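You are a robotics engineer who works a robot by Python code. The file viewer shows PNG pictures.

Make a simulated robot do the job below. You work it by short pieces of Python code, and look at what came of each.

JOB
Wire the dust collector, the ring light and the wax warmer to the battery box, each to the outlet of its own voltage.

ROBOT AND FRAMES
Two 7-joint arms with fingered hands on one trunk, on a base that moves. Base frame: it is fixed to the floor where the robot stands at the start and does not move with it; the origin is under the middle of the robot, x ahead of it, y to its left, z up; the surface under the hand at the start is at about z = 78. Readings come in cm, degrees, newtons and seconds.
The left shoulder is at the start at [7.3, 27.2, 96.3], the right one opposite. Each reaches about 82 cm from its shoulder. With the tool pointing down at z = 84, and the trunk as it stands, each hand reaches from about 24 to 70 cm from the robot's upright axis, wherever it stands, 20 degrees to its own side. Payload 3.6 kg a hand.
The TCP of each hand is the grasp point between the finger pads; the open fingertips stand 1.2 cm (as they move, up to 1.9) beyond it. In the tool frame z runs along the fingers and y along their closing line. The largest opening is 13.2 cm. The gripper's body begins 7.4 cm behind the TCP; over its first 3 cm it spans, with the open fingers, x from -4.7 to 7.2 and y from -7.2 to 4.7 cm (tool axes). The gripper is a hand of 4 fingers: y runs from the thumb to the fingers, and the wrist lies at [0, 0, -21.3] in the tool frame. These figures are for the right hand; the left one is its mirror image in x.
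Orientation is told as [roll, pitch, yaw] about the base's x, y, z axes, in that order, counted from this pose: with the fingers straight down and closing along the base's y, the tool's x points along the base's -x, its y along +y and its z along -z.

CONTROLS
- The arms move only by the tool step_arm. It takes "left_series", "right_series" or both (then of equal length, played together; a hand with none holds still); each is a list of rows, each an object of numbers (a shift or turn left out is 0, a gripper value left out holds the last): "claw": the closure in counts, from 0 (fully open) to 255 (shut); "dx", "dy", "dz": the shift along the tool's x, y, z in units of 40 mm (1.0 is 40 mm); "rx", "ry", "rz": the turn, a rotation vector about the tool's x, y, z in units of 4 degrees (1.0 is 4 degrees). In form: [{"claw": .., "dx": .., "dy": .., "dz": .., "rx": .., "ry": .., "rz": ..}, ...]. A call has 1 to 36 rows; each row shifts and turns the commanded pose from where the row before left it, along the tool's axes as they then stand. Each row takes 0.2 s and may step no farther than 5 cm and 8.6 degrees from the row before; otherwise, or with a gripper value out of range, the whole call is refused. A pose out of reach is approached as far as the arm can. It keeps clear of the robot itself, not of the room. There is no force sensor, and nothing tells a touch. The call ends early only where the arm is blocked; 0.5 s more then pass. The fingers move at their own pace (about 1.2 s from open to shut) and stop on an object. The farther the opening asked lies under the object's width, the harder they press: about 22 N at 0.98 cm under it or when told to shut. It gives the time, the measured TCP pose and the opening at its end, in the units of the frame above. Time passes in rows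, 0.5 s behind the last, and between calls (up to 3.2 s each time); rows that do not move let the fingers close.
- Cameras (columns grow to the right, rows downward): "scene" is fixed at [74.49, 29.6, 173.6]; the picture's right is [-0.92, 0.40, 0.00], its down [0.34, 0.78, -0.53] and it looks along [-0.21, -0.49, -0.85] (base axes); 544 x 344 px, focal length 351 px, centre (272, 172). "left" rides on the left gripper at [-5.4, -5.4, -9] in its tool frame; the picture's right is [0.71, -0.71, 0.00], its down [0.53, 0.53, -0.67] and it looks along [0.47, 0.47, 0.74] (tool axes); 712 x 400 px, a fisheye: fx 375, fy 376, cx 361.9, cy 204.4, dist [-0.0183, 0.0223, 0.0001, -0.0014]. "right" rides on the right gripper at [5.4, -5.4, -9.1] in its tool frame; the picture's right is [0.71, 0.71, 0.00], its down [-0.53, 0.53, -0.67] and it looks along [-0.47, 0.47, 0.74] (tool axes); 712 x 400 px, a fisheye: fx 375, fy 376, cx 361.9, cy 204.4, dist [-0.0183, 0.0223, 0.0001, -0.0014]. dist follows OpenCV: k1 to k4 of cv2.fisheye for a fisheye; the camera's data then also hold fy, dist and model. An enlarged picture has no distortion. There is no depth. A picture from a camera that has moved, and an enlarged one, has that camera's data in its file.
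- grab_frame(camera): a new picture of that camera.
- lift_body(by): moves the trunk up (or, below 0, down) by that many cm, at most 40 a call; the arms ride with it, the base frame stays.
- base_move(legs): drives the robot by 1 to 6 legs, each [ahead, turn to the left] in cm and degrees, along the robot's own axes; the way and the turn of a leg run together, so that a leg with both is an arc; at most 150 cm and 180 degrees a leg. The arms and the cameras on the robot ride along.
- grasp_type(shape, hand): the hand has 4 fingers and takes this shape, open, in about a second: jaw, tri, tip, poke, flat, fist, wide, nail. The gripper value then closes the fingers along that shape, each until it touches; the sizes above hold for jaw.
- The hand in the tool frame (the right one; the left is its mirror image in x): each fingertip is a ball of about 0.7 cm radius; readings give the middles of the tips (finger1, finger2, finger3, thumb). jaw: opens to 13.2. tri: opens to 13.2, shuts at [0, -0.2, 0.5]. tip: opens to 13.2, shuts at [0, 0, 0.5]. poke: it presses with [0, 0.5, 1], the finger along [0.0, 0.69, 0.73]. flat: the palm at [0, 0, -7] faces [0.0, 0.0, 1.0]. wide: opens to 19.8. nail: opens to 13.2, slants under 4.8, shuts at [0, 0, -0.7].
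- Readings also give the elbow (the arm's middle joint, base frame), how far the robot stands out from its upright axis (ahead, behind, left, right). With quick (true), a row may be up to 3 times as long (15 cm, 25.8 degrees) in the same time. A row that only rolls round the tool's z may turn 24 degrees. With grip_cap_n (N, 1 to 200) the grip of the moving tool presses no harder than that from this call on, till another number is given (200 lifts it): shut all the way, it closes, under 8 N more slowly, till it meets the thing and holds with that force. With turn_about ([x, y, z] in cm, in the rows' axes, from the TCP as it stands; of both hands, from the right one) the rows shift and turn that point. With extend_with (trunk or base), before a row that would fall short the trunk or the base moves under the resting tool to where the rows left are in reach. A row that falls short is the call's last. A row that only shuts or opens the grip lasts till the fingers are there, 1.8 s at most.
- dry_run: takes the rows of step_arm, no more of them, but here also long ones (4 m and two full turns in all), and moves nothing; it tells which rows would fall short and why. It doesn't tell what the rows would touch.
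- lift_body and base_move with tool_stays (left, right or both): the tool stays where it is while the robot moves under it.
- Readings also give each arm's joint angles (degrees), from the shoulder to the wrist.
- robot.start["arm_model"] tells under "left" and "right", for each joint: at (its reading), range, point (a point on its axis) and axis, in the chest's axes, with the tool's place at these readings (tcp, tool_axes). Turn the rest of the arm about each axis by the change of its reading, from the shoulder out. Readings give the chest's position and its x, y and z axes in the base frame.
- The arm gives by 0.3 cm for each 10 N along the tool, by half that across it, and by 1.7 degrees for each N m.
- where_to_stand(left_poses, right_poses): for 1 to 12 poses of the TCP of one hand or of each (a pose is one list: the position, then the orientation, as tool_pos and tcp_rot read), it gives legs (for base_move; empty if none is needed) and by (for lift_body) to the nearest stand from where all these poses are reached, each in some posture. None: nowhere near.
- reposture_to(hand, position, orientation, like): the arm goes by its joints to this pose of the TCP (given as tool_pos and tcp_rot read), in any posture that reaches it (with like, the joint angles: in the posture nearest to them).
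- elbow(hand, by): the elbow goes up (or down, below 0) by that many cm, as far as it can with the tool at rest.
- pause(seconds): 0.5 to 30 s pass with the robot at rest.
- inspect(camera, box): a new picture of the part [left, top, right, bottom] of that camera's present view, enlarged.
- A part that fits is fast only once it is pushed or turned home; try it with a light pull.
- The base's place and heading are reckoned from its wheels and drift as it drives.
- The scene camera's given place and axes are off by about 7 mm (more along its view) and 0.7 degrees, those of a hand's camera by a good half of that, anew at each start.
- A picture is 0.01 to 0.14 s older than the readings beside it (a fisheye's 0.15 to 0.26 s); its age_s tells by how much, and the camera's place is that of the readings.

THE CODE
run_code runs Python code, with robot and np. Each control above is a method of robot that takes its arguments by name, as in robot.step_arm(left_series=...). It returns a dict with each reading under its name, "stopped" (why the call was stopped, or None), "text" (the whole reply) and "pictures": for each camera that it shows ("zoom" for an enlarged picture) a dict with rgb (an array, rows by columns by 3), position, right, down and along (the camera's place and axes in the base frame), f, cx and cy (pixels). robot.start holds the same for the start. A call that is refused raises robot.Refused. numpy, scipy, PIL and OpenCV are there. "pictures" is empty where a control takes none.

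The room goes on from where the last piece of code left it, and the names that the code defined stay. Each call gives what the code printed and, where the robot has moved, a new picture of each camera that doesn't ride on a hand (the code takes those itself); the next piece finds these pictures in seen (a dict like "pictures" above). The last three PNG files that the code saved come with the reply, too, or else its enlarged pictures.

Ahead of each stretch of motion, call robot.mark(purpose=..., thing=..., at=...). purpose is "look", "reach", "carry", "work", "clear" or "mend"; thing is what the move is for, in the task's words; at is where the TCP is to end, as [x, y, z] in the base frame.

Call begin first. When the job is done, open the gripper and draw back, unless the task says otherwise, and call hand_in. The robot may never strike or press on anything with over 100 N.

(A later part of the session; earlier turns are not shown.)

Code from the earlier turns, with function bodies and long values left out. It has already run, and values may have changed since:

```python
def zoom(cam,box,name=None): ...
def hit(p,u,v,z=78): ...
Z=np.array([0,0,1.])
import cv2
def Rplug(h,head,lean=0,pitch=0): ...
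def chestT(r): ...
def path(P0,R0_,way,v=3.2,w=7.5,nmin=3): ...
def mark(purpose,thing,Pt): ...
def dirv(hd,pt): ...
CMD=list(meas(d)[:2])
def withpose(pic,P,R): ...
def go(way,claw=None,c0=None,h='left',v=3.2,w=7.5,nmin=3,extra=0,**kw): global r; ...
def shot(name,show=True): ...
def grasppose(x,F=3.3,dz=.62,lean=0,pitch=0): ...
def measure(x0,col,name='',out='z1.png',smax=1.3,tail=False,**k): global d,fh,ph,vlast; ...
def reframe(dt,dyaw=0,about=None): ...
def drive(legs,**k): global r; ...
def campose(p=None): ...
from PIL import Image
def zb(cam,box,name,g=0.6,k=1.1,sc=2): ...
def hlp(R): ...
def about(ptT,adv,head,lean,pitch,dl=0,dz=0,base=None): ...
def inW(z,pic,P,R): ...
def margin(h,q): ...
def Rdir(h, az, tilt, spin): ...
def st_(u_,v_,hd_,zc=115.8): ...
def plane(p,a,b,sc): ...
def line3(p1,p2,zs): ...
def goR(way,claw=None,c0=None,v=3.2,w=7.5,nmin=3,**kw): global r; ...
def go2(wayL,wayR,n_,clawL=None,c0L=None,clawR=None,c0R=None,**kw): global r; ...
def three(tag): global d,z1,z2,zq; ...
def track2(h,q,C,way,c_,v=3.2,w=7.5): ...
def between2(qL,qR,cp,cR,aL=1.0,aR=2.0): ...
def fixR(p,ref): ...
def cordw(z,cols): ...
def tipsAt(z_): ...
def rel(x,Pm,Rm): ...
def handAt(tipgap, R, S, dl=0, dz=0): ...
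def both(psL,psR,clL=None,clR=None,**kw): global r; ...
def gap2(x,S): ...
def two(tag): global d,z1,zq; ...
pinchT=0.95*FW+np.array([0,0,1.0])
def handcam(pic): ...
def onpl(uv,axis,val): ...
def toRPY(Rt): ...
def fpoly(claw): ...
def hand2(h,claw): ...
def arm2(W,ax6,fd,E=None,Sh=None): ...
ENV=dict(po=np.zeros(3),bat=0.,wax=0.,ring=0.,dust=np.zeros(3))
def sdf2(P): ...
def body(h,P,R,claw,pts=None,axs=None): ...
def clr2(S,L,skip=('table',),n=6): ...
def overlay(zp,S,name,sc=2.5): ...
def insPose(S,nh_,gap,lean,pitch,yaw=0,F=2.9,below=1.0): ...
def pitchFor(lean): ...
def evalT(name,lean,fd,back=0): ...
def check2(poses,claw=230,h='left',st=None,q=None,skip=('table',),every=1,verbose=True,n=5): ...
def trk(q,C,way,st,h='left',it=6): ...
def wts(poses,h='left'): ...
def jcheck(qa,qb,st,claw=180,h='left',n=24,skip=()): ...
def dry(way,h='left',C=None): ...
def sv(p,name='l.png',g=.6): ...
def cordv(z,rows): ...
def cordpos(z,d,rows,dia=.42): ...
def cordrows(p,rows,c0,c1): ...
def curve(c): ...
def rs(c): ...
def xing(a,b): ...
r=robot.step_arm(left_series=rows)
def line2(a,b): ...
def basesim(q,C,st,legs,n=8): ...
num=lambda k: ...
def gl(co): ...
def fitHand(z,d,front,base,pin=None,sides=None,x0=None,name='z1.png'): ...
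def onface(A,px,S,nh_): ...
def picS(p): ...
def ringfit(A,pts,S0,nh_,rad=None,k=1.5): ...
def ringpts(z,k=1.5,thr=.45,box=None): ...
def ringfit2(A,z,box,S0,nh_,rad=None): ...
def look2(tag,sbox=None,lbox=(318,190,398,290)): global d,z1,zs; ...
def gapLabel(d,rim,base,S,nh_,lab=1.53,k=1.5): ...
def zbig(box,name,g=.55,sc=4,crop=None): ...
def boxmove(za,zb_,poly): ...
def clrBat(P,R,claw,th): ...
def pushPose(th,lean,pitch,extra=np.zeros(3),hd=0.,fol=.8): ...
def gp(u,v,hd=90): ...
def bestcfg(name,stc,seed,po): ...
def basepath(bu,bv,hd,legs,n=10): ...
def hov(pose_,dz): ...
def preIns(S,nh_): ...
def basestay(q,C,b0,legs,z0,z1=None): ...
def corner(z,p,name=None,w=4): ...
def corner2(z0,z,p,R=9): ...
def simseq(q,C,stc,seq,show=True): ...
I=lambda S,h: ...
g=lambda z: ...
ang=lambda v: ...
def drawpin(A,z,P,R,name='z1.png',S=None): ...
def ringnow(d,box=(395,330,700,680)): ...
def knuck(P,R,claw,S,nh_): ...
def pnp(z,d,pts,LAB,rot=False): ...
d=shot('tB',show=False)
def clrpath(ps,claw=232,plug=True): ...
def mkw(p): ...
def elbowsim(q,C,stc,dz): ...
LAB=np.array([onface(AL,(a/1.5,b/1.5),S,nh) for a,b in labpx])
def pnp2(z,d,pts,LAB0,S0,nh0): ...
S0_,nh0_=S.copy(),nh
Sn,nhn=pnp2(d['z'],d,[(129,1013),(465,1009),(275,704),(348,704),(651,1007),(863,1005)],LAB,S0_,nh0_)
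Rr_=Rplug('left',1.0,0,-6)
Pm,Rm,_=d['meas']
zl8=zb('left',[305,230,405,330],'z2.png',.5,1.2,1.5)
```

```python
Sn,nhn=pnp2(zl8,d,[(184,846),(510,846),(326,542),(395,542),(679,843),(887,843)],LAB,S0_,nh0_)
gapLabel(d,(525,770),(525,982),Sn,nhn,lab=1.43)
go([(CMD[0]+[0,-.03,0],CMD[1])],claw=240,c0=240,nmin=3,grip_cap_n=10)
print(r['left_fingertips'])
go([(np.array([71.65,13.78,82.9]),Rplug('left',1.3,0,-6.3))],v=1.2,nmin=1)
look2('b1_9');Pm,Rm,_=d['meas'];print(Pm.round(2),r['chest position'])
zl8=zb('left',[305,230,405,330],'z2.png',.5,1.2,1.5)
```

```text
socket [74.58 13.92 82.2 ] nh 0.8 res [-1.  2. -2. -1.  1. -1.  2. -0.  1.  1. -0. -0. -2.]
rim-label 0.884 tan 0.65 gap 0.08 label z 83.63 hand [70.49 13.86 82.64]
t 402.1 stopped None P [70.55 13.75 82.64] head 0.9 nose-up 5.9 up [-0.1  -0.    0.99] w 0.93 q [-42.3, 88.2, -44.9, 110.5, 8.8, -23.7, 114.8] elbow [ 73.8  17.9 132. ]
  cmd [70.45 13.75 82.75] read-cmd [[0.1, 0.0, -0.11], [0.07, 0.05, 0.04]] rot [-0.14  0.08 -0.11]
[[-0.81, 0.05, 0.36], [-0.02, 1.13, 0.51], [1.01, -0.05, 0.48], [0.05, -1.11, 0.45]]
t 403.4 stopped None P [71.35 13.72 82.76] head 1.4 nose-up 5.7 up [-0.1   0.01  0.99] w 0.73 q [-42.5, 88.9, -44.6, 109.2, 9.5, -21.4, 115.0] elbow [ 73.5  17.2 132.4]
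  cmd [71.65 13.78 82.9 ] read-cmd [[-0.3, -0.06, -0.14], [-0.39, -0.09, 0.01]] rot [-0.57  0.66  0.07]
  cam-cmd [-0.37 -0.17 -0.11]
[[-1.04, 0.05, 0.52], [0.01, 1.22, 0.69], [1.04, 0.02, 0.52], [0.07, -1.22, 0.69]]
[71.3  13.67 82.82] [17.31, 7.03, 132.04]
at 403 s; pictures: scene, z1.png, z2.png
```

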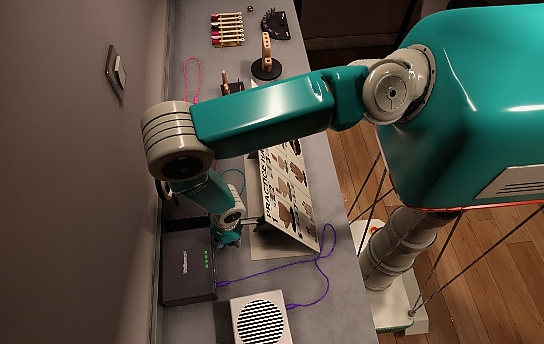

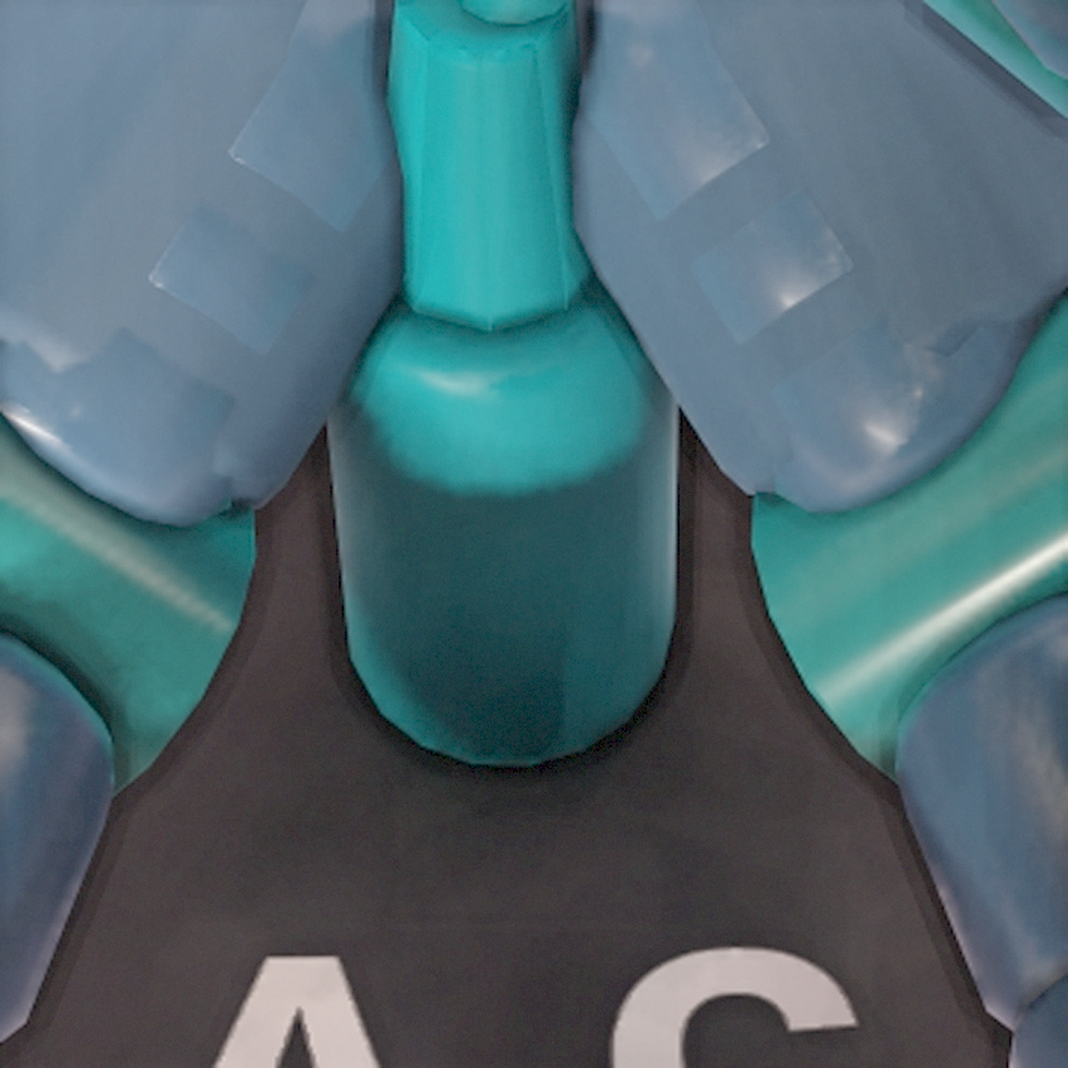

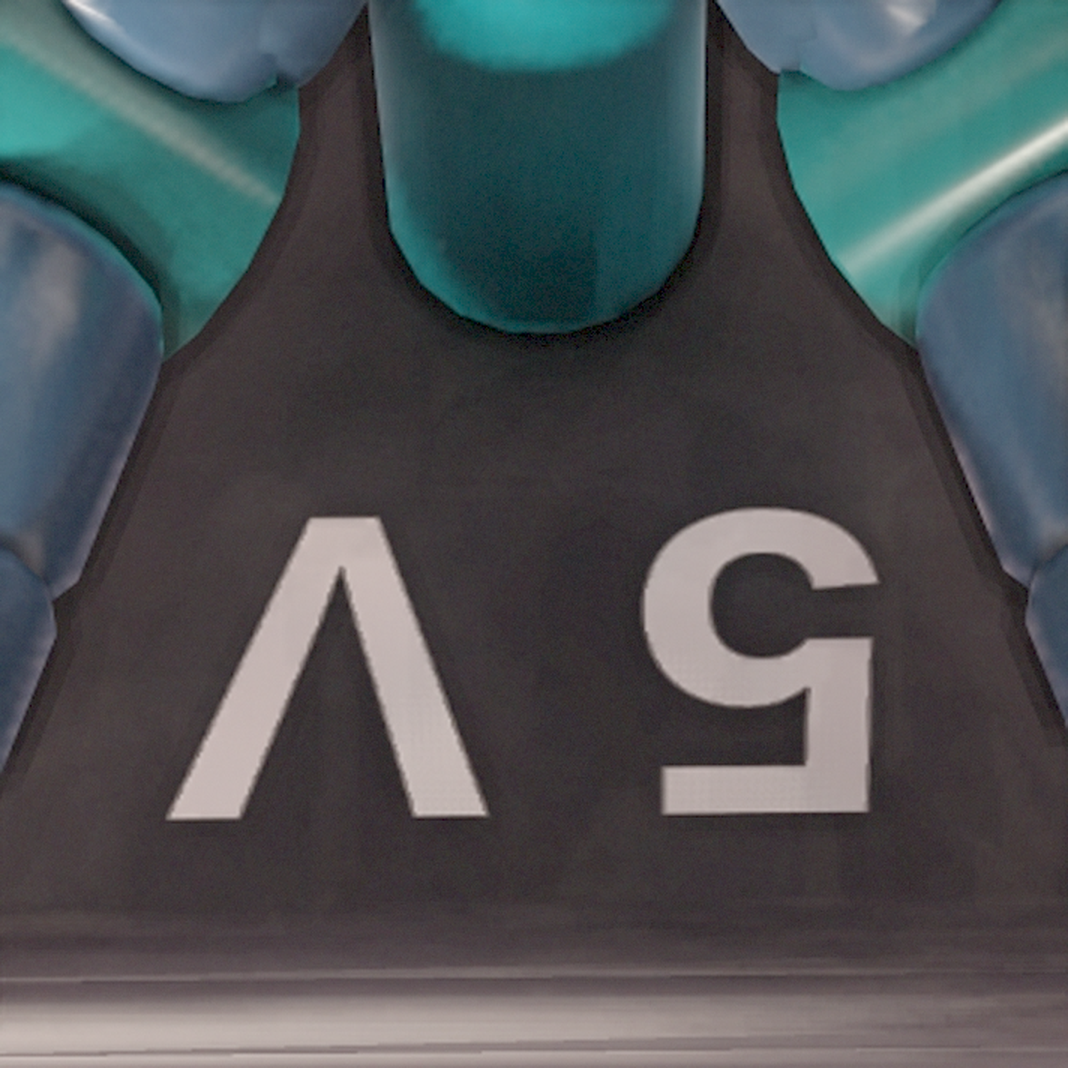

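```python
Sn,nhn=pnp2(zl8,d,[(165,821),(490,817),(310,518),(379,517),(662,814),(869,812)],LAB,S0_,nh0_)
gapLabel(d,(510,766),(510,953),Sn,nhn,lab=1.43)
go([(np.array([70.6,13.68,82.76]),Rplug('left',2.2,0,-6))],v=.5)
look2('b1_10');Pm,Rm,_=d['meas'];print(Pm.round(2),r['chest position'])
zl8=zb('left',[305,230,405,330],'z2.png',.5,1.2,1.5)
```

```text
socket [75.32 13.7  82.28] nh 2.8 res [-0.  1. -1. -0.  1. -1.  2.  0. -1.  1. -1. -0.  1.]
rim-label 0.784 tan 0.66 gap -0.07 label z 83.71 hand [71.3  13.67 82.82]
t 404.8 stopped None P [70.82 13.76 82.58] head 2.1 nose-up 6.3 up [-0.11 -0.01  0.99] w 0.75 q [-41.9, 88.5, -45.0, 110.0, 10.6, -23.5, 114.7] elbow [ 73.4  17.3 132.5]
  cmd [70.6  13.68 82.76] read-cmd [[0.22, 0.08, -0.18], [0.37, 0.05, -0.06]] rot [ 0.17 -0.24 -0.04]
  cam-cmd [ 0.37  0.13 -0.12]
[[-0.93, 0.07, 0.44], [0.04, 1.36, 0.59], [1.0, -0.05, 0.6], [-0.05, -0.96, 0.51]]
[70.92 13.77 82.64] [17.4, 6.96, 131.99]
at 405 s; pictures: scene, z1.png, z2.png
```

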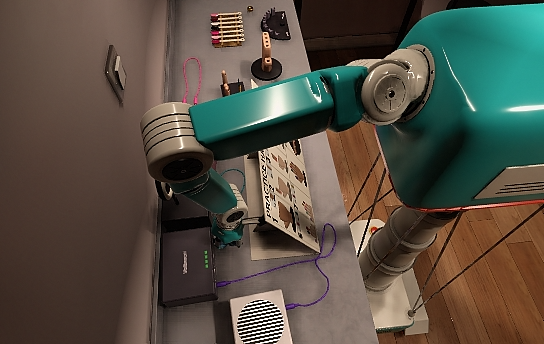

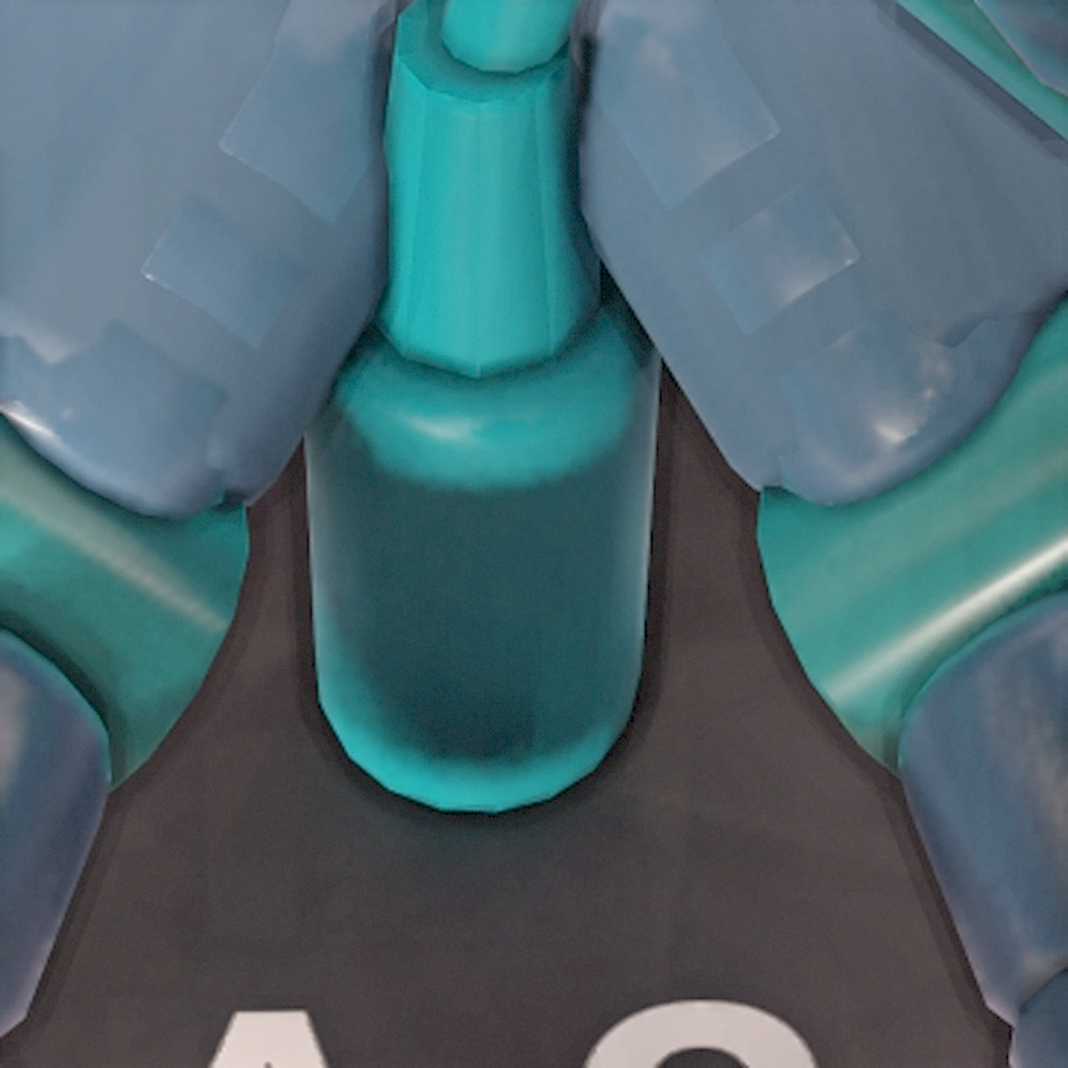

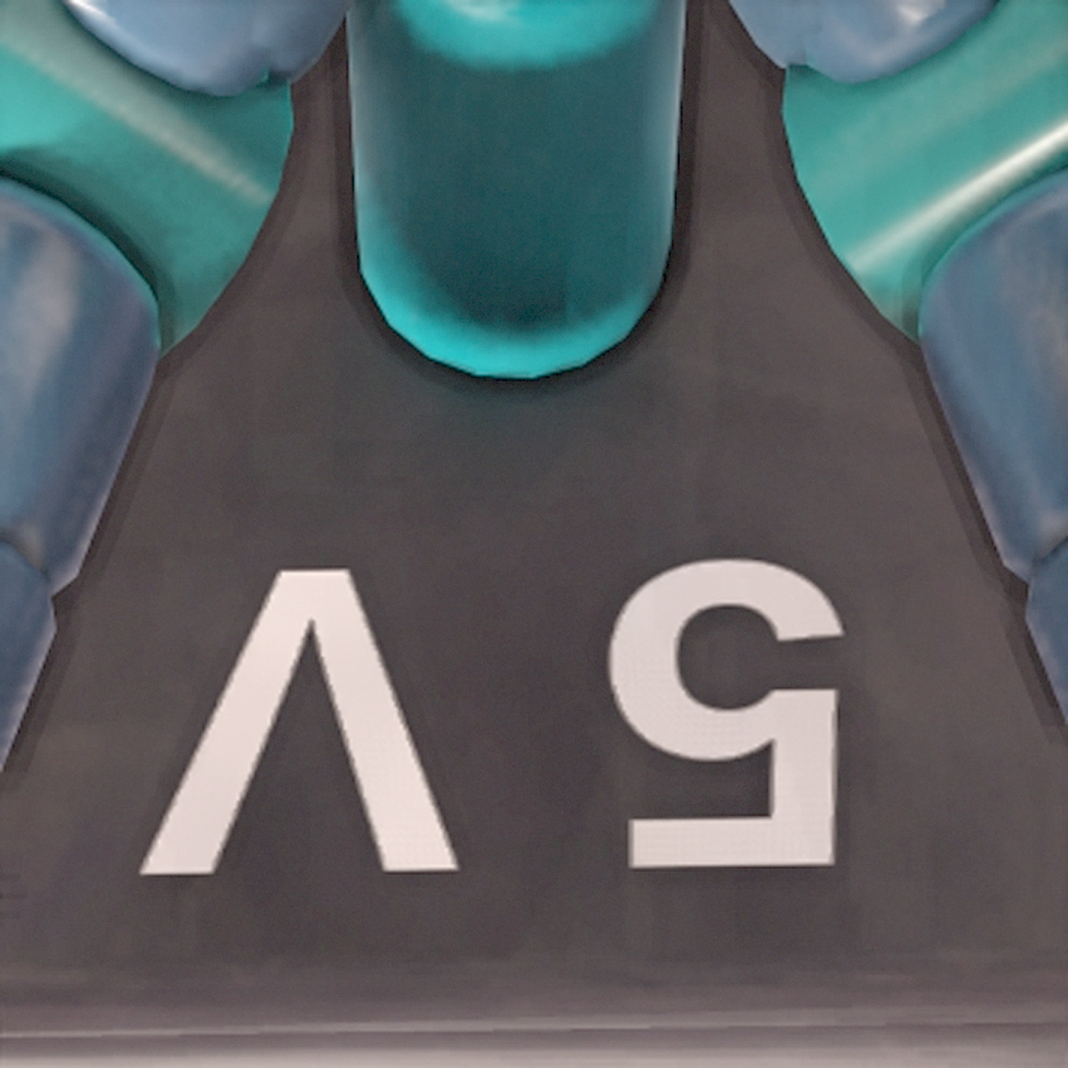

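```python
Sn,nhn=pnp2(zl8,d,[(140,875),(459,870),(280,570),(349,569),(630,867),(834,864)],LAB,S0_,nh0_)
gapLabel(d,(478,812),(478,1008),Sn,nhn,lab=1.43)
ENV['bat']=1.9
Sb2=Sn+np.cross(Z,dirv(2.8,0))*4.1;print(Sb2)
out=[(np.array([70.7,13.7,84.8]),Rplug('left',2,0,-4)),(np.array([70.5,11,87.0]),Rplug('left',-2,0,-1)),(np.array([70.3,1.5,87.4]),Rplug('left',5,0,0)),(np.array([69.6,-9,88.2]),Rplug('left',28,0,0)),(np.array([72,-21.5,88.8]),Rplug('left',52,0,0))]
stc=chestT(r);q0=np.array(r['left_joint angles'],float)
q1,C1=simseq(q0,CMD,stc,[('out',out,205)])
b0=(stc[0][0],stc[0][1],ang(stc[1][:,0]));print(b0)
xP=np.array([80.9,-39.9,79.5,90,0]);GP=grasppose(xP,F=3.1,dz=.5,pitch=-1)
pre2=insPose(Sb2,2.8,2.4,0,-3,F=3.2);ins2=insPose(Sb2,2.8,0,0,-8,F=3.0)
xB=np.array([74.5,-26.3,79.5,-60,0]);GB=grasppose(xB,F=3.1,dz=.5,pitch=-1)
Sw=np.array([74.6,-10.7,82.25])
for fw,bk in[(19,24),(21,27),(21,30)]:
    q2,b2_,st2=basestay(q1,C1,b0,[[fw,0]],132.6)
    q3,C3=simseq(q2,C1,st2,[('pinkA',[(np.array([78,-33,89.]),Rplug('left',78,0,0)),hov(GP,7),GP],192),('carry',[hov(GP,3),(np.array([78,-35,87.5]),Rplug('left',78,0,0)),(np.array([71.5,-21.5,88.3]),Rplug('left',50,0,0))],232)])
    q4,b4_,st4=basestay(q3,C3,b2_,[[-bk,0]],132.6)
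    simseq(q4,C3,st4,[('b2',[(np.array([69.4,-9,88.]),Rplug('left',28,0,0)),(np.array([70.2,2,87.4]),Rplug('left',8,0,0)),(np.array([70.0,11,87.2]),Rplug('left',-3,0,0)),hov(pre2,2.5),pre2,ins2],232),
       ('pinkB',[hov(ins2,4),(np.array([70.3,2,87.5]),Rplug('left',-10,0,0)),(np.array([69.8,-10,88.5]),Rplug('left',-35,0,0)),hov(GB,8),GB],192),
       ('wax',[hov(GB,6),(np.array([69.5,-16,86.5]),Rplug('left',-35,0,0)),hov(insPose(Sw,-10,2.4,0,-3,F=3.2),1.5),insPose(Sw,-10,2.4,0,-3,F=3.2),insPose(Sw,-10,0,0,-8,F=3.)],232)])
```

```text
socket [75.2  13.73 82.21] nh 2.7 res [-2.  1.  1. -0.  1. -1.  1.  0. -1.  0. -0. -0. -2.]
rim-label 0.817 tan 0.63 gap -0.02 label z 83.64 hand [70.92 13.77 82.64]
[75.   17.83 82.21]
   out err 0.0 mg 20 j6max -16.0 j4min 86.0 [16, 79, -48, 86, 81, -57, 106] E [73, 3, 126] [(1.25, 'strutL', 'cam'), (1.28, 'bat', 'fing'), (1.3, 'bat', 'knuck')]
(np.float64(14.911230550181312), np.float64(11.26961820889693), np.float64(-89.8422948405666))
base [[19, 0]] [ 15.   -7.7 -89.8] 132.6 stay u 30.3 mg 33 j6 -26 [-13. 101. -52. 111.  72. -26. 121.] 0.0 E [ 74.  -9. 136.]
   pinkA err 0.0 mg 30 j6max -27.0 j4min 32.0 [27, 56, -49, 32, 89, -57, 106] E [67, -24, 117] [(3.17, 'pfing', 'fing'), (3.33, 'pfing', 'knuck'), (3.5, 'wall', 'knuck')]
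   carry err 0.0 mg 33 j6max -27.0 j4min 38.0 [-14, 100, -51, 111, 69, -27, 121] E [74, -9, 136] [(2.89, 'pfing', 'knuck'), (3.04, 'pfing', 'fing'), (3.96, 'wall', 'knuck')]
base [[-24, 0]] [ 14.9  16.3 -89.8] 132.6 stay u 30.3 mg 34 j6 -31 [ 23.  71. -48.  76.  79. -63. 101.] 0.0 E [ 71.   4. 123.]
   b2 err 0.0 mg 23 j6max -18.0 j4min 79.0 [-39, 90, -47, 111, 11, -25, 117] E [74, 21, 132] [(0.29, 'bat', 'fing'), (0.43, 'bat', 'knuck'), (1.33, 'strutL', 'cam')]
   pinkB err 0.0 mg 18 j6max -21.0 j4min 50.0 [30, 57, -57, 50, 83, -54, -22] E [67, -1, 118] [(-0.03, 'bat', 'knuck'), (0.13, 'bat', 'fing'), (1.63, 'strutL', 'cam')]
   wax err 0.0 mg 45 j6max -47.0 j4min 54.0 [10, 79, -57, 95, 60, -47, 64] E [73, 10, 125] [(0.49, 'wax', 'fing'), (0.64, 'wax', 'knuck'), (2.09, 'poster', 'wrist')]
base [[21, 0]] [ 15.   -9.7 -89.8] 132.6 stay u 30.3 mg 31 j6 -23 [-16. 103. -53. 113.  68. -23. 124.] 0.0 E [ 74. -11. 137.]
   pinkA err 0.0 mg 33 j6max -24.0 j4min 41.0 [23, 61, -50, 41, 89, -55, 111] E [69, -23, 118] [(3.17, 'pfing', 'fing'), (3.33, 'pfing', 'knuck'), (3.5, 'wall', 'knuck')]
   carry err 0.0 mg 31 j6max -24.0 j4min 46.0 [-17, 101, -52, 113, 65, -24, 124] E [74, -11, 136] [(2.89, 'pfing', 'knuck'), (3.04, 'pfing', 'fing'), (3.96, 'wall', 'knuck')]
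base [[-27, 0]] [ 14.9  17.3 -89.8] 132.6 stay u 30.3 mg 33 j6 -28 [ 25.  70. -48.  74.  79. -64. 100.] 0.0 E [ 71.   4. 123.]
   b2 err 0.0 mg 26 j6max -18.0 j4min 77.0 [-37, 91, -48, 111, 14, -26, 115] E [74, 22, 132] [(0.29, 'bat', 'fing'), (0.43, 'bat', 'knuck'), (1.33, 'strutL', 'cam')]
   pinkB err 0.0 mg 21 j6max -22.0 j4min 46.0 [31, 55, -57, 46, 83, -55, -24] E [66, 0, 118] [(-0.03, 'bat', 'knuck'), (0.13, 'bat', 'fing'), (1.63, 'strutL', 'cam')]
   wax err 0.0 mg 47 j6max -48.0 j4min 51.0 [11, 78, -57, 93, 61, -48, 63] E [73, 10, 125] [(0.49, 'wax', 'fing'), (0.64, 'wax', 'knuck'), (2.11, 'poster', 'wrist')]
base [[21, 0]] [ 15.   -9.7 -89.8] 132.6 stay u 30.3 mg 31 j6 -23 [-16. 103. -53. 113.  68. -23. 124.] 0.0 E [ 74. -11. 137.]
   pinkA err 0.0 mg 33 j6max -24.0 j4min 41.0 [23, 61, -50, 41, 89, -55, 111] E [69, -23, 118] [(3.17, 'pfing', 'fing'), (3.33, 'pfing', 'knuck'), (3.5, 'wall', 'knuck')]
   carry err 0.0 mg 31 j6max -24.0 j4min 46.0 [-17, 101, -52, 113, 65, -24, 124] E [74, -11, 136] [(2.89, 'pfing', 'knuck'), (3.04, 'pfing', 'fing'), (3.96, 'wall', 'knuck')]
base [[-30, 0]] [ 14.9  20.3 -89.8] 132.6 stay u 30.3 mg 33 j6 -29 [ 30.  65. -49.  66.  79. -66.  97.] 0.0 E [ 69.   5. 122.]
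   b2 err 0.0 mg 27 j6max -21.0 j4min 69.0 [-31, 91, -50, 111, 22, -27, 109] E [74, 24, 132] [(0.29, 'bat', 'fing'), (0.43, 'bat', 'knuck'), (1.33, 'strutL', 'cam')]
   pinkB err 0.0 mg 26 j6max -24.0 j4min 30.0 [37, 48, -55, 30, 84, -57, -33] E [62, -1, 117] [(-0.03, 'bat', 'knuck'), (0.13, 'bat', 'fing'), (1.63, 'strutL', 'cam')]
   wax err 0.0 mg 35 j6max -51.0 j4min 37.0 [15, 75, -56, 88, 63, -51, 59] E [72, 12, 123] [(0.49, 'wax', 'fing'), (0.64, 'wax', 'knuck'), (2.18, 'poster', 'wrist')]
at 405 s; pictures: none, as the robot has not moved
```

```python
mark('clear','teal plug in the 5 V outlet',np.array([70.5,11,87.]))
Rr_=Rplug('left',2.2,0,-6)
go([(np.array([70.98,13.68,82.8]),Rr_)],v=.6,nmin=1)
go([(np.array([70.95,13.68,82.8]),Rr_)],claw=212,c0=220,nmin=2)
out=[(np.array([70.8,13.7,84.8]),Rplug('left',2,0,-3)),(np.array([70.8,11.5,87.0]),Rplug('left',-3,0,0)),(np.array([70.4,1.5,87.4]),Rplug('left',5,0,0)),(np.array([69.6,-9,88.2]),Rplug('left',28,0,0)),(np.array([72,-21.5,88.8]),Rplug('left',52,0,0))]
qs,w,em,mg=check2(path(*CMD,out,v=2.6),205,n=6)
assert w[0][0]>1.0 and em<.3
mark('reach','pink cord (first plug)',GP[0])
go(out,claw=192,c0=212,v=2.6)
print('reach' in r['text'])
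d=shot('prePink',show=False);sv(d['pic'],'a.png');dA=d
zs=zb('scene',[160,140,340,320],'z3.png',.55,1.2,2)
zbig([198,230,228,250],'z1.png',sc=3,crop=(100,60,444,324));
```

```text
t 405.6 stopped None P [70.86 13.76 82.63] head 2.3 nose-up 5.9 up [-0.1  -0.    0.99] w 0.75 q [-41.9, 88.7, -45.1, 109.8, 10.8, -22.9, 114.7] elbow [ 73.6  17.3 132.1]
  cmd [70.98 13.68 82.8 ] read-cmd [[-0.12, 0.08, -0.17], [0.04, 0.1, -0.07]] rot [0.05 0.06 0.09]
t 407.2 stopped None P [71.04 13.89 82.47] head 2.3 nose-up 5.9 up [-0.1  -0.    0.99] w 2.19 q [-42.0, 88.8, -45.0, 109.9, 10.7, -22.9, 114.8] elbow [ 73.6  17.3 132.1]
  cmd [70.95 13.68 82.8 ] read-cmd [[0.09, 0.21, -0.33], [0.08, 0.08, 0.01]] rot [0.03 0.05 0.07]
rows 17 ikerr 0.01 margin 20 q [ 17.  80. -50.  86.  81. -56. 106.] j4 min/max 86.0 115.0 elbow [ 73.   2. 126.] [(1.06, ('bat', 'fing'), 0), (1.11, ('bat', 'knuck'), 0), (1.34, ('strutL', 'cam'), 0), (2.17, ('poster', 'cam'), 9), (2.35, ('pot', 'knuck'), 11), (2.35, ('wax', 'fing'), 13)]
t 410.9 stopped None P [ 72.17 -21.5   88.73] head 52.0 nose-up 0.0 up [ 0. -0.  1.] w 3.22 q [16.1, 79.7, -48.7, 86.4, 81.3, -56.8, 106.1] elbow [ 73.2   2.7 126.4]
  cmd [ 72.  -21.5  88.8] read-cmd [[0.17, 0.0, -0.07], [0.17, 0.16, 0.06]] rot [0.12 0.08 0.01]
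False
  cam-cmd [0.15 0.04 0.04]
at 411 s; pictures: scene, a.png, z3.png, z1.png
```

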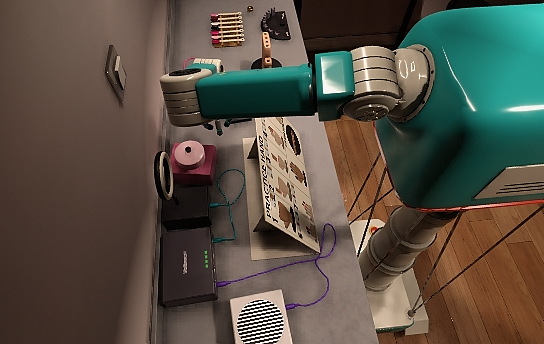

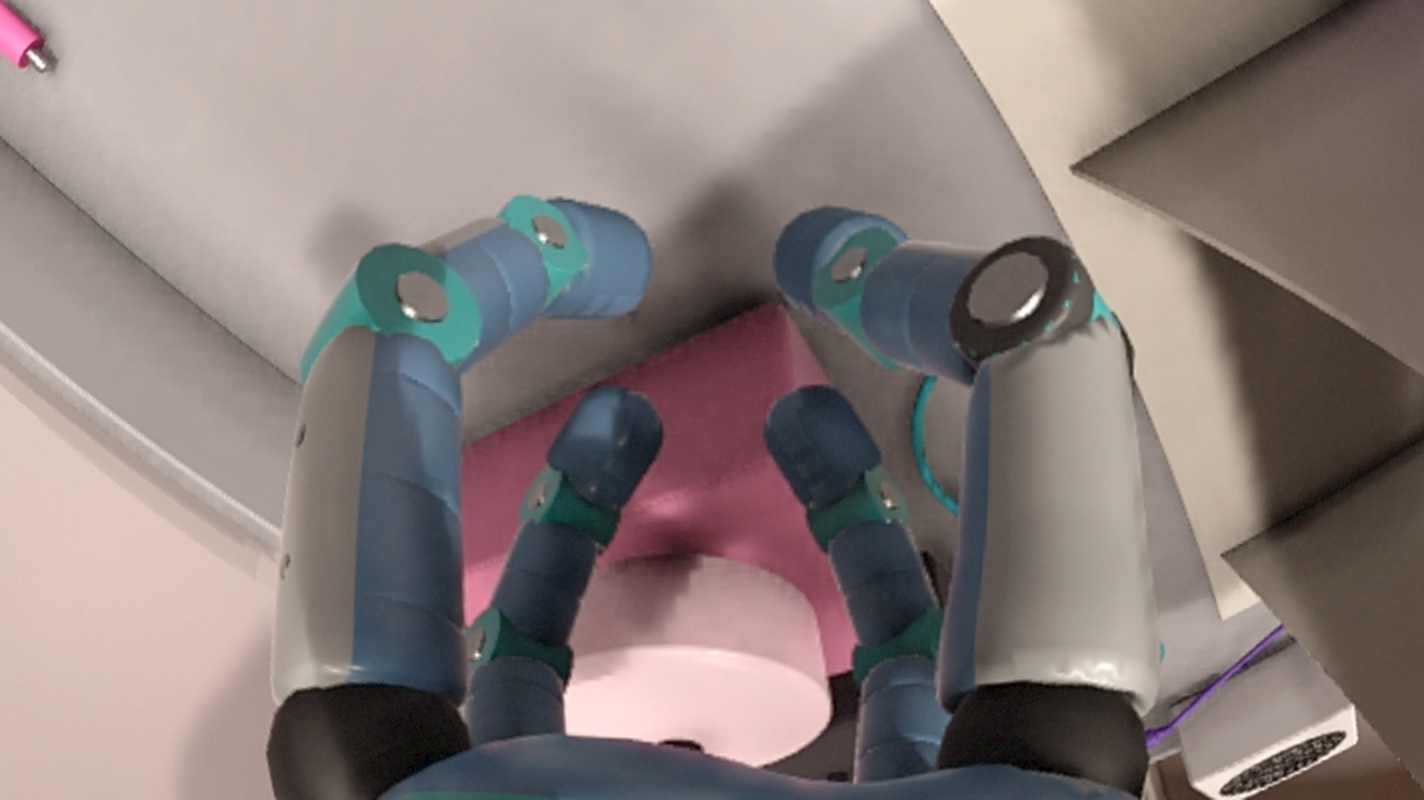

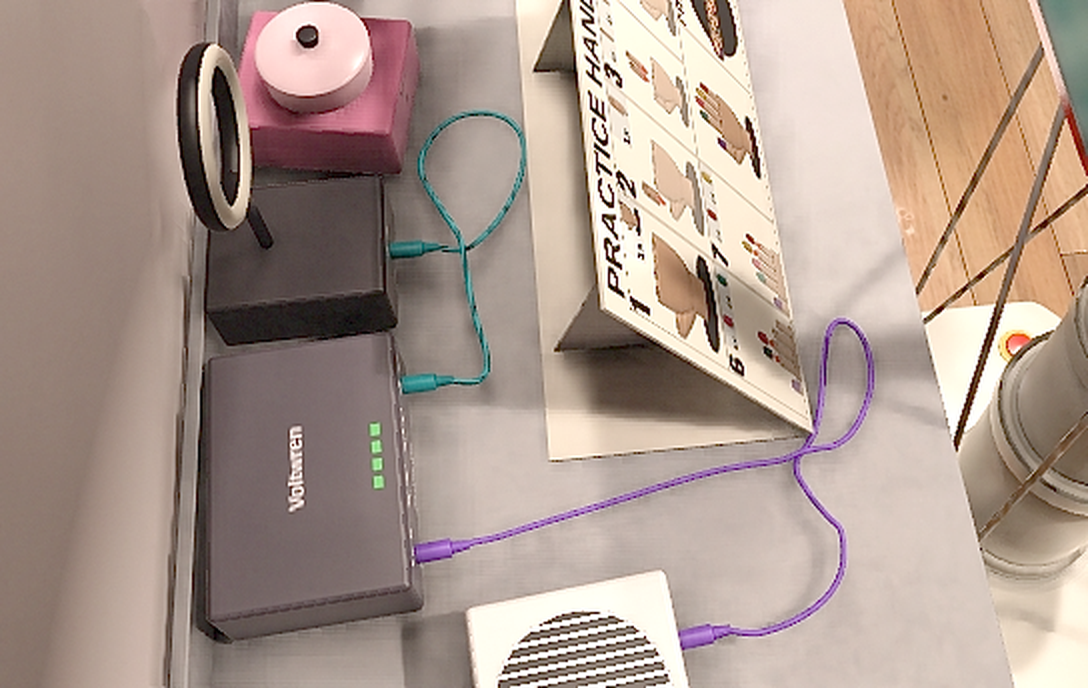

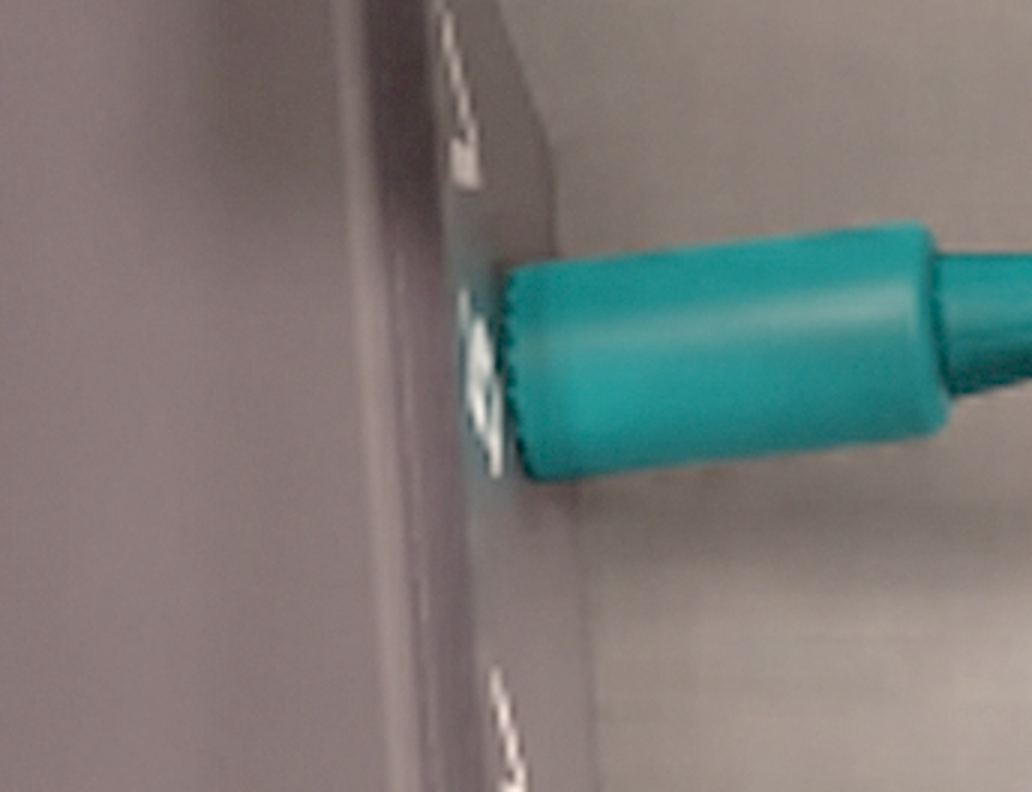

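```python
def lmshots(d,boxes): return [zoom('left',b) for b in boxes]
LB=[[505,55,565,115],[585,260,645,320]]
zsA=lmshots(dA,LB)
drive([[21,0]],tool_stays='left')
d=shot('prePink2',show=False);dB=d;zsB=lmshots(dB,LB)
Image.fromarray(np.vstack([np.hstack([cv2.resize(g(a),(600,600)),cv2.resize(g(b),(600,600))]) for a,b in zip(zsA,zsB)])).save('a.png')
```

```text
t 415.6 stopped None P [ 72.12 -21.68  88.72] head 51.9 nose-up 0.1 up [-0. -0.  1.] w 3.22 q [-16.3, 102.6, -52.6, 112.3, 68.6, -22.5, 123.3] elbow [ 74.3 -11.2 137. ]
  base [  12.1   -13.05 -104.8 ] [ 14.9  -9.8 132.8] read-cmd [[0.12, -0.18, -0.08], [0.12, 0.01, 0.15]] [ 0.04 -0.04 -0.18]
  cam-cmd [ 0.15 -0.01  0.02]
at 416 s; pictures: scene, a.png
```

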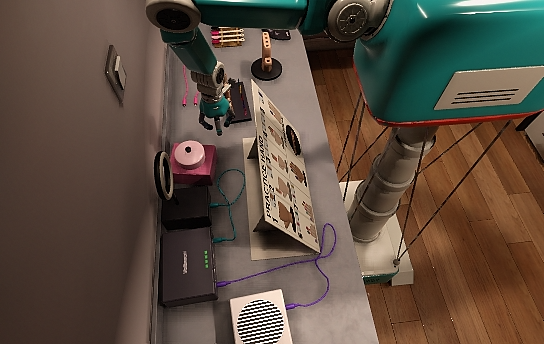

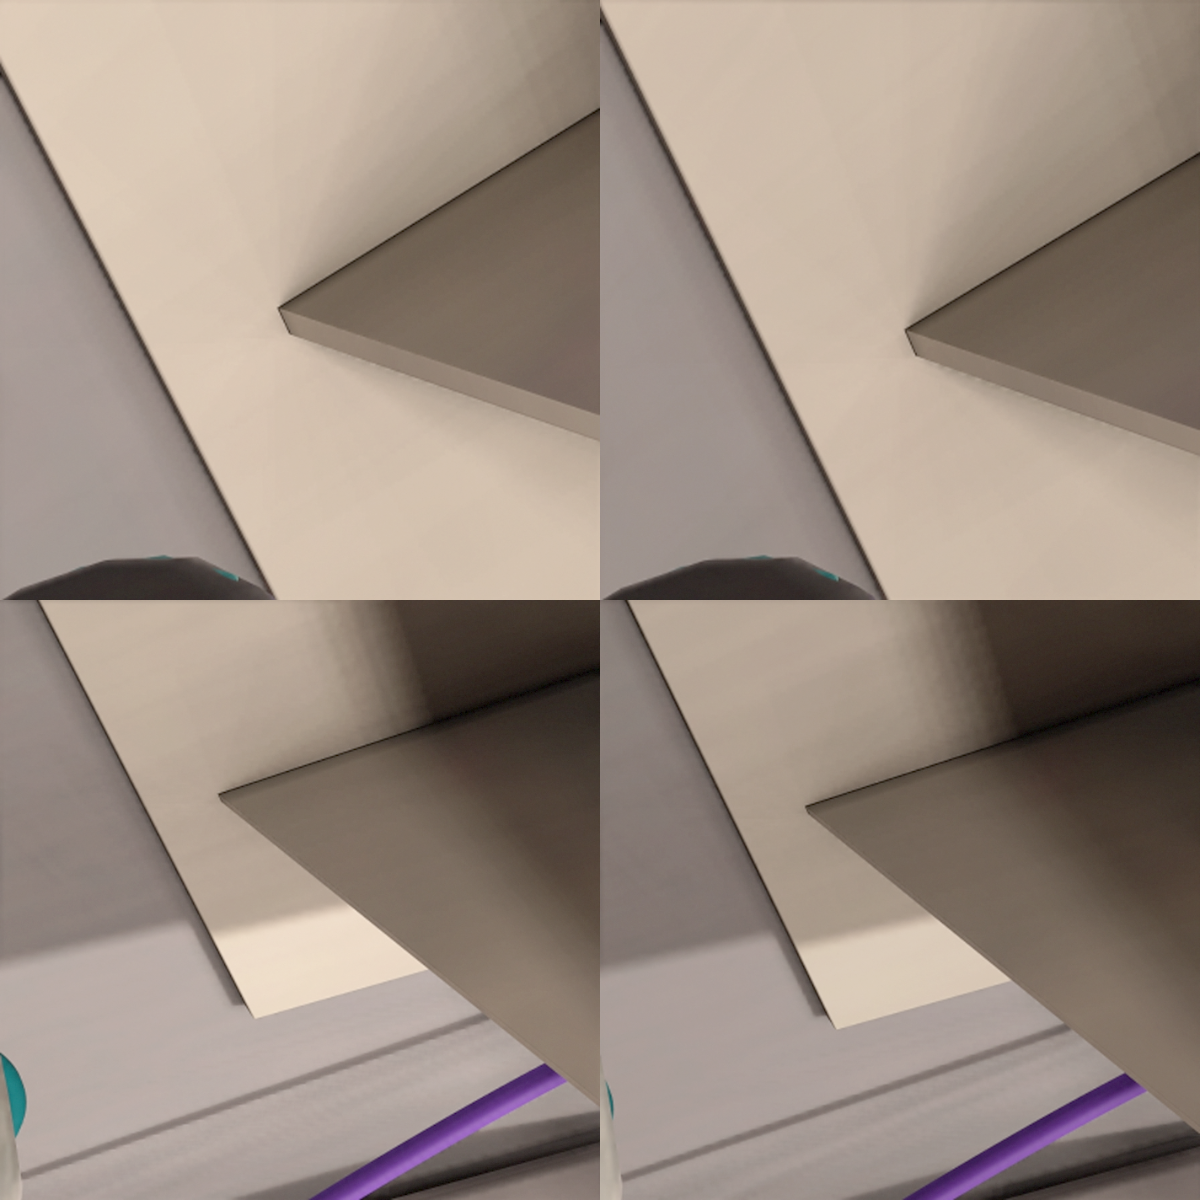

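```python
def rereg(dA,zsA,pa,dB,zsB,pb):
    P=[];Q=[]
    for (i,a),(j,b) in zip(pa,pb):
        A_=inW(zsA[i],dA['pic'],dA['meas'][2][2],dA['meas'][1]);B_=inW(zsB[j],dB['pic'],dB['meas'][2][2],dB['meas'][1])
        P.append(hit(A_,a[0]*s_px,a[1]*s_px,79.1));Q.append(hit(B_,b[0]*s_px,b[1]*s_px,79.1));print(P[-1].round(2),(P[-1]-Q[-1]).round(2))
    dy=ang(P[1]-P[0])-ang(Q[1]-Q[0]);print('yaw',dy);return P[0]-Q[0],dy,Q[0]
s_px=712/600
dt,dy,ab=rereg(dA,zsA,[(0,(278,309)),(1,(219,195)),(1,(256,418))],dB,zsB,[(0,(306,330)),(1,(206,207)),(1,(236,429))])
reframe(dt,dy,ab);CMD[:]=campose();print(CMD[0].round(2),hlp(CMD[1]).round(2),chestT(r)[0].round(1),ang(chestT(r)[1][:,0]))
print('pinkB tip',hit(withpose(dA['pic'],*dA['meas'][:2]),44/2,66/2,79.5))
zs=zb('scene',[165,50,225,120],'z3.png',.55,1.2,2)
```

```text
[ 64.34 -14.93  79.1 ] [ 0.08 -0.26  0.  ]
[63.9  10.32 79.1 ] [-0.35 -0.02  0.  ]
[64.73 18.81 79.1 ] [-0.51  0.08  0.  ]
yaw 0.9918135908592376
[ 72.35 -21.63  88.82] [52.88 -0.01 -0.01] [ 14.9 -10.9 132.8] -88.90325897164794
pinkB tip [ 85.21 -38.36  79.5 ]
at 416 s; pictures: z3.png
```

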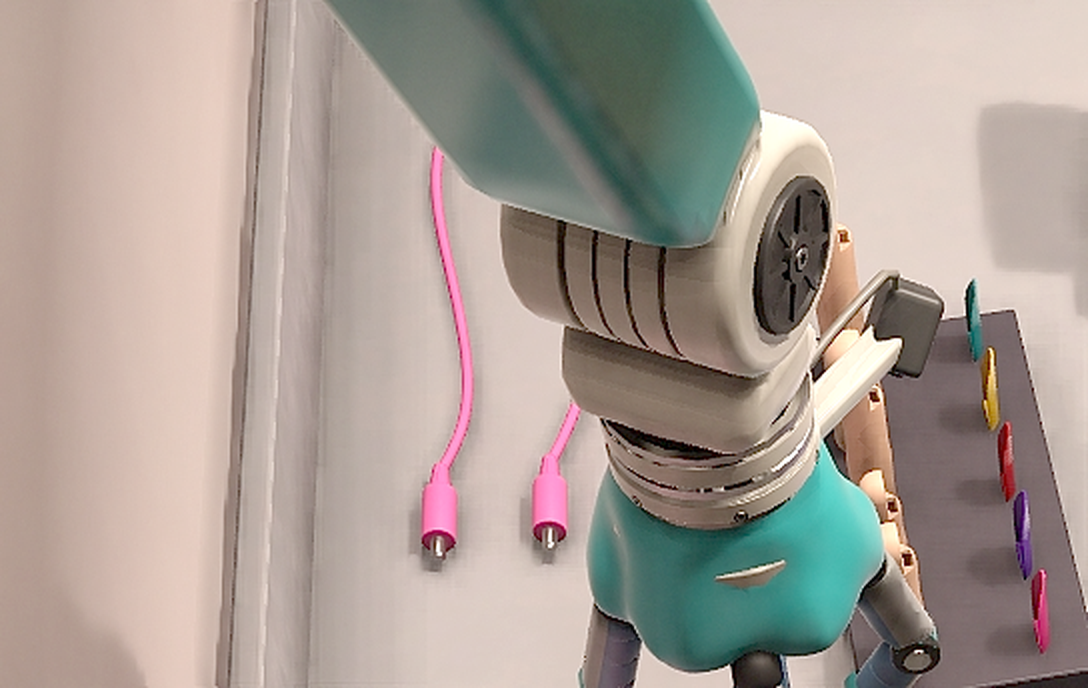

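```python
xP=np.array([80.95,-39.2,79.5,90,0]);GP=grasppose(xP,F=3.1,dz=.5,pitch=-1)
way=[(np.array([78,-31,89.]),Rplug('left',76,0,0)),hov(GP,7)]
qs,w,em,mg=check2(path(*CMD,way),192,n=6)
assert w[0][0]>1.5 and em<.3
go(way);print('reach' in r['text'])
x=measure(xP,'pink','pA1',smax=2.1,tail=True);sv(d['pic'],'a.png')
```

```text
rows 10 ikerr 0.0 margin 34 q [ 18.  75. -49.  64.  90. -58. 121.] j4 min/max 64.0 110.0 elbow [ 72. -20. 124.] [(3.79, ('pfing', 'fing'), 2), (3.94, ('pfing', 'knuck'), 2), (4.54, ('wall', 'knuck'), 9), (4.62, ('wall', 'fing'), 9), (4.69, ('wax', 'fing'), 0), (5.0, ('wax', 'knuck'), 0)]
t 417.9 stopped None P [ 80.98 -42.43  86.97] head 89.9 nose-up 1.2 up [ 0.   -0.02  1.  ] w 3.22 q [18.0, 74.2, -47.4, 63.3, 89.6, -58.4, 121.1] elbow [ 72.4 -19.6 123.8]
  cmd [ 80.95 -42.31  86.98] read-cmd [[0.03, -0.12, -0.01], [-0.04, -0.04, 0.07]] rot [ 0.15  0.14 -0.04]
False
  cam-cmd [-0.03 -0.14  0.02]
fit [ 81.48 -39.73  79.7   91.83  -1.17] n 52 med 0.04 inl 1.0
in hand: F 2.45 left -0.53 below TCP 7.32  yaw 1.8 nose-up -2.2
at 418 s; pictures: scene, z1.png, a.png
```

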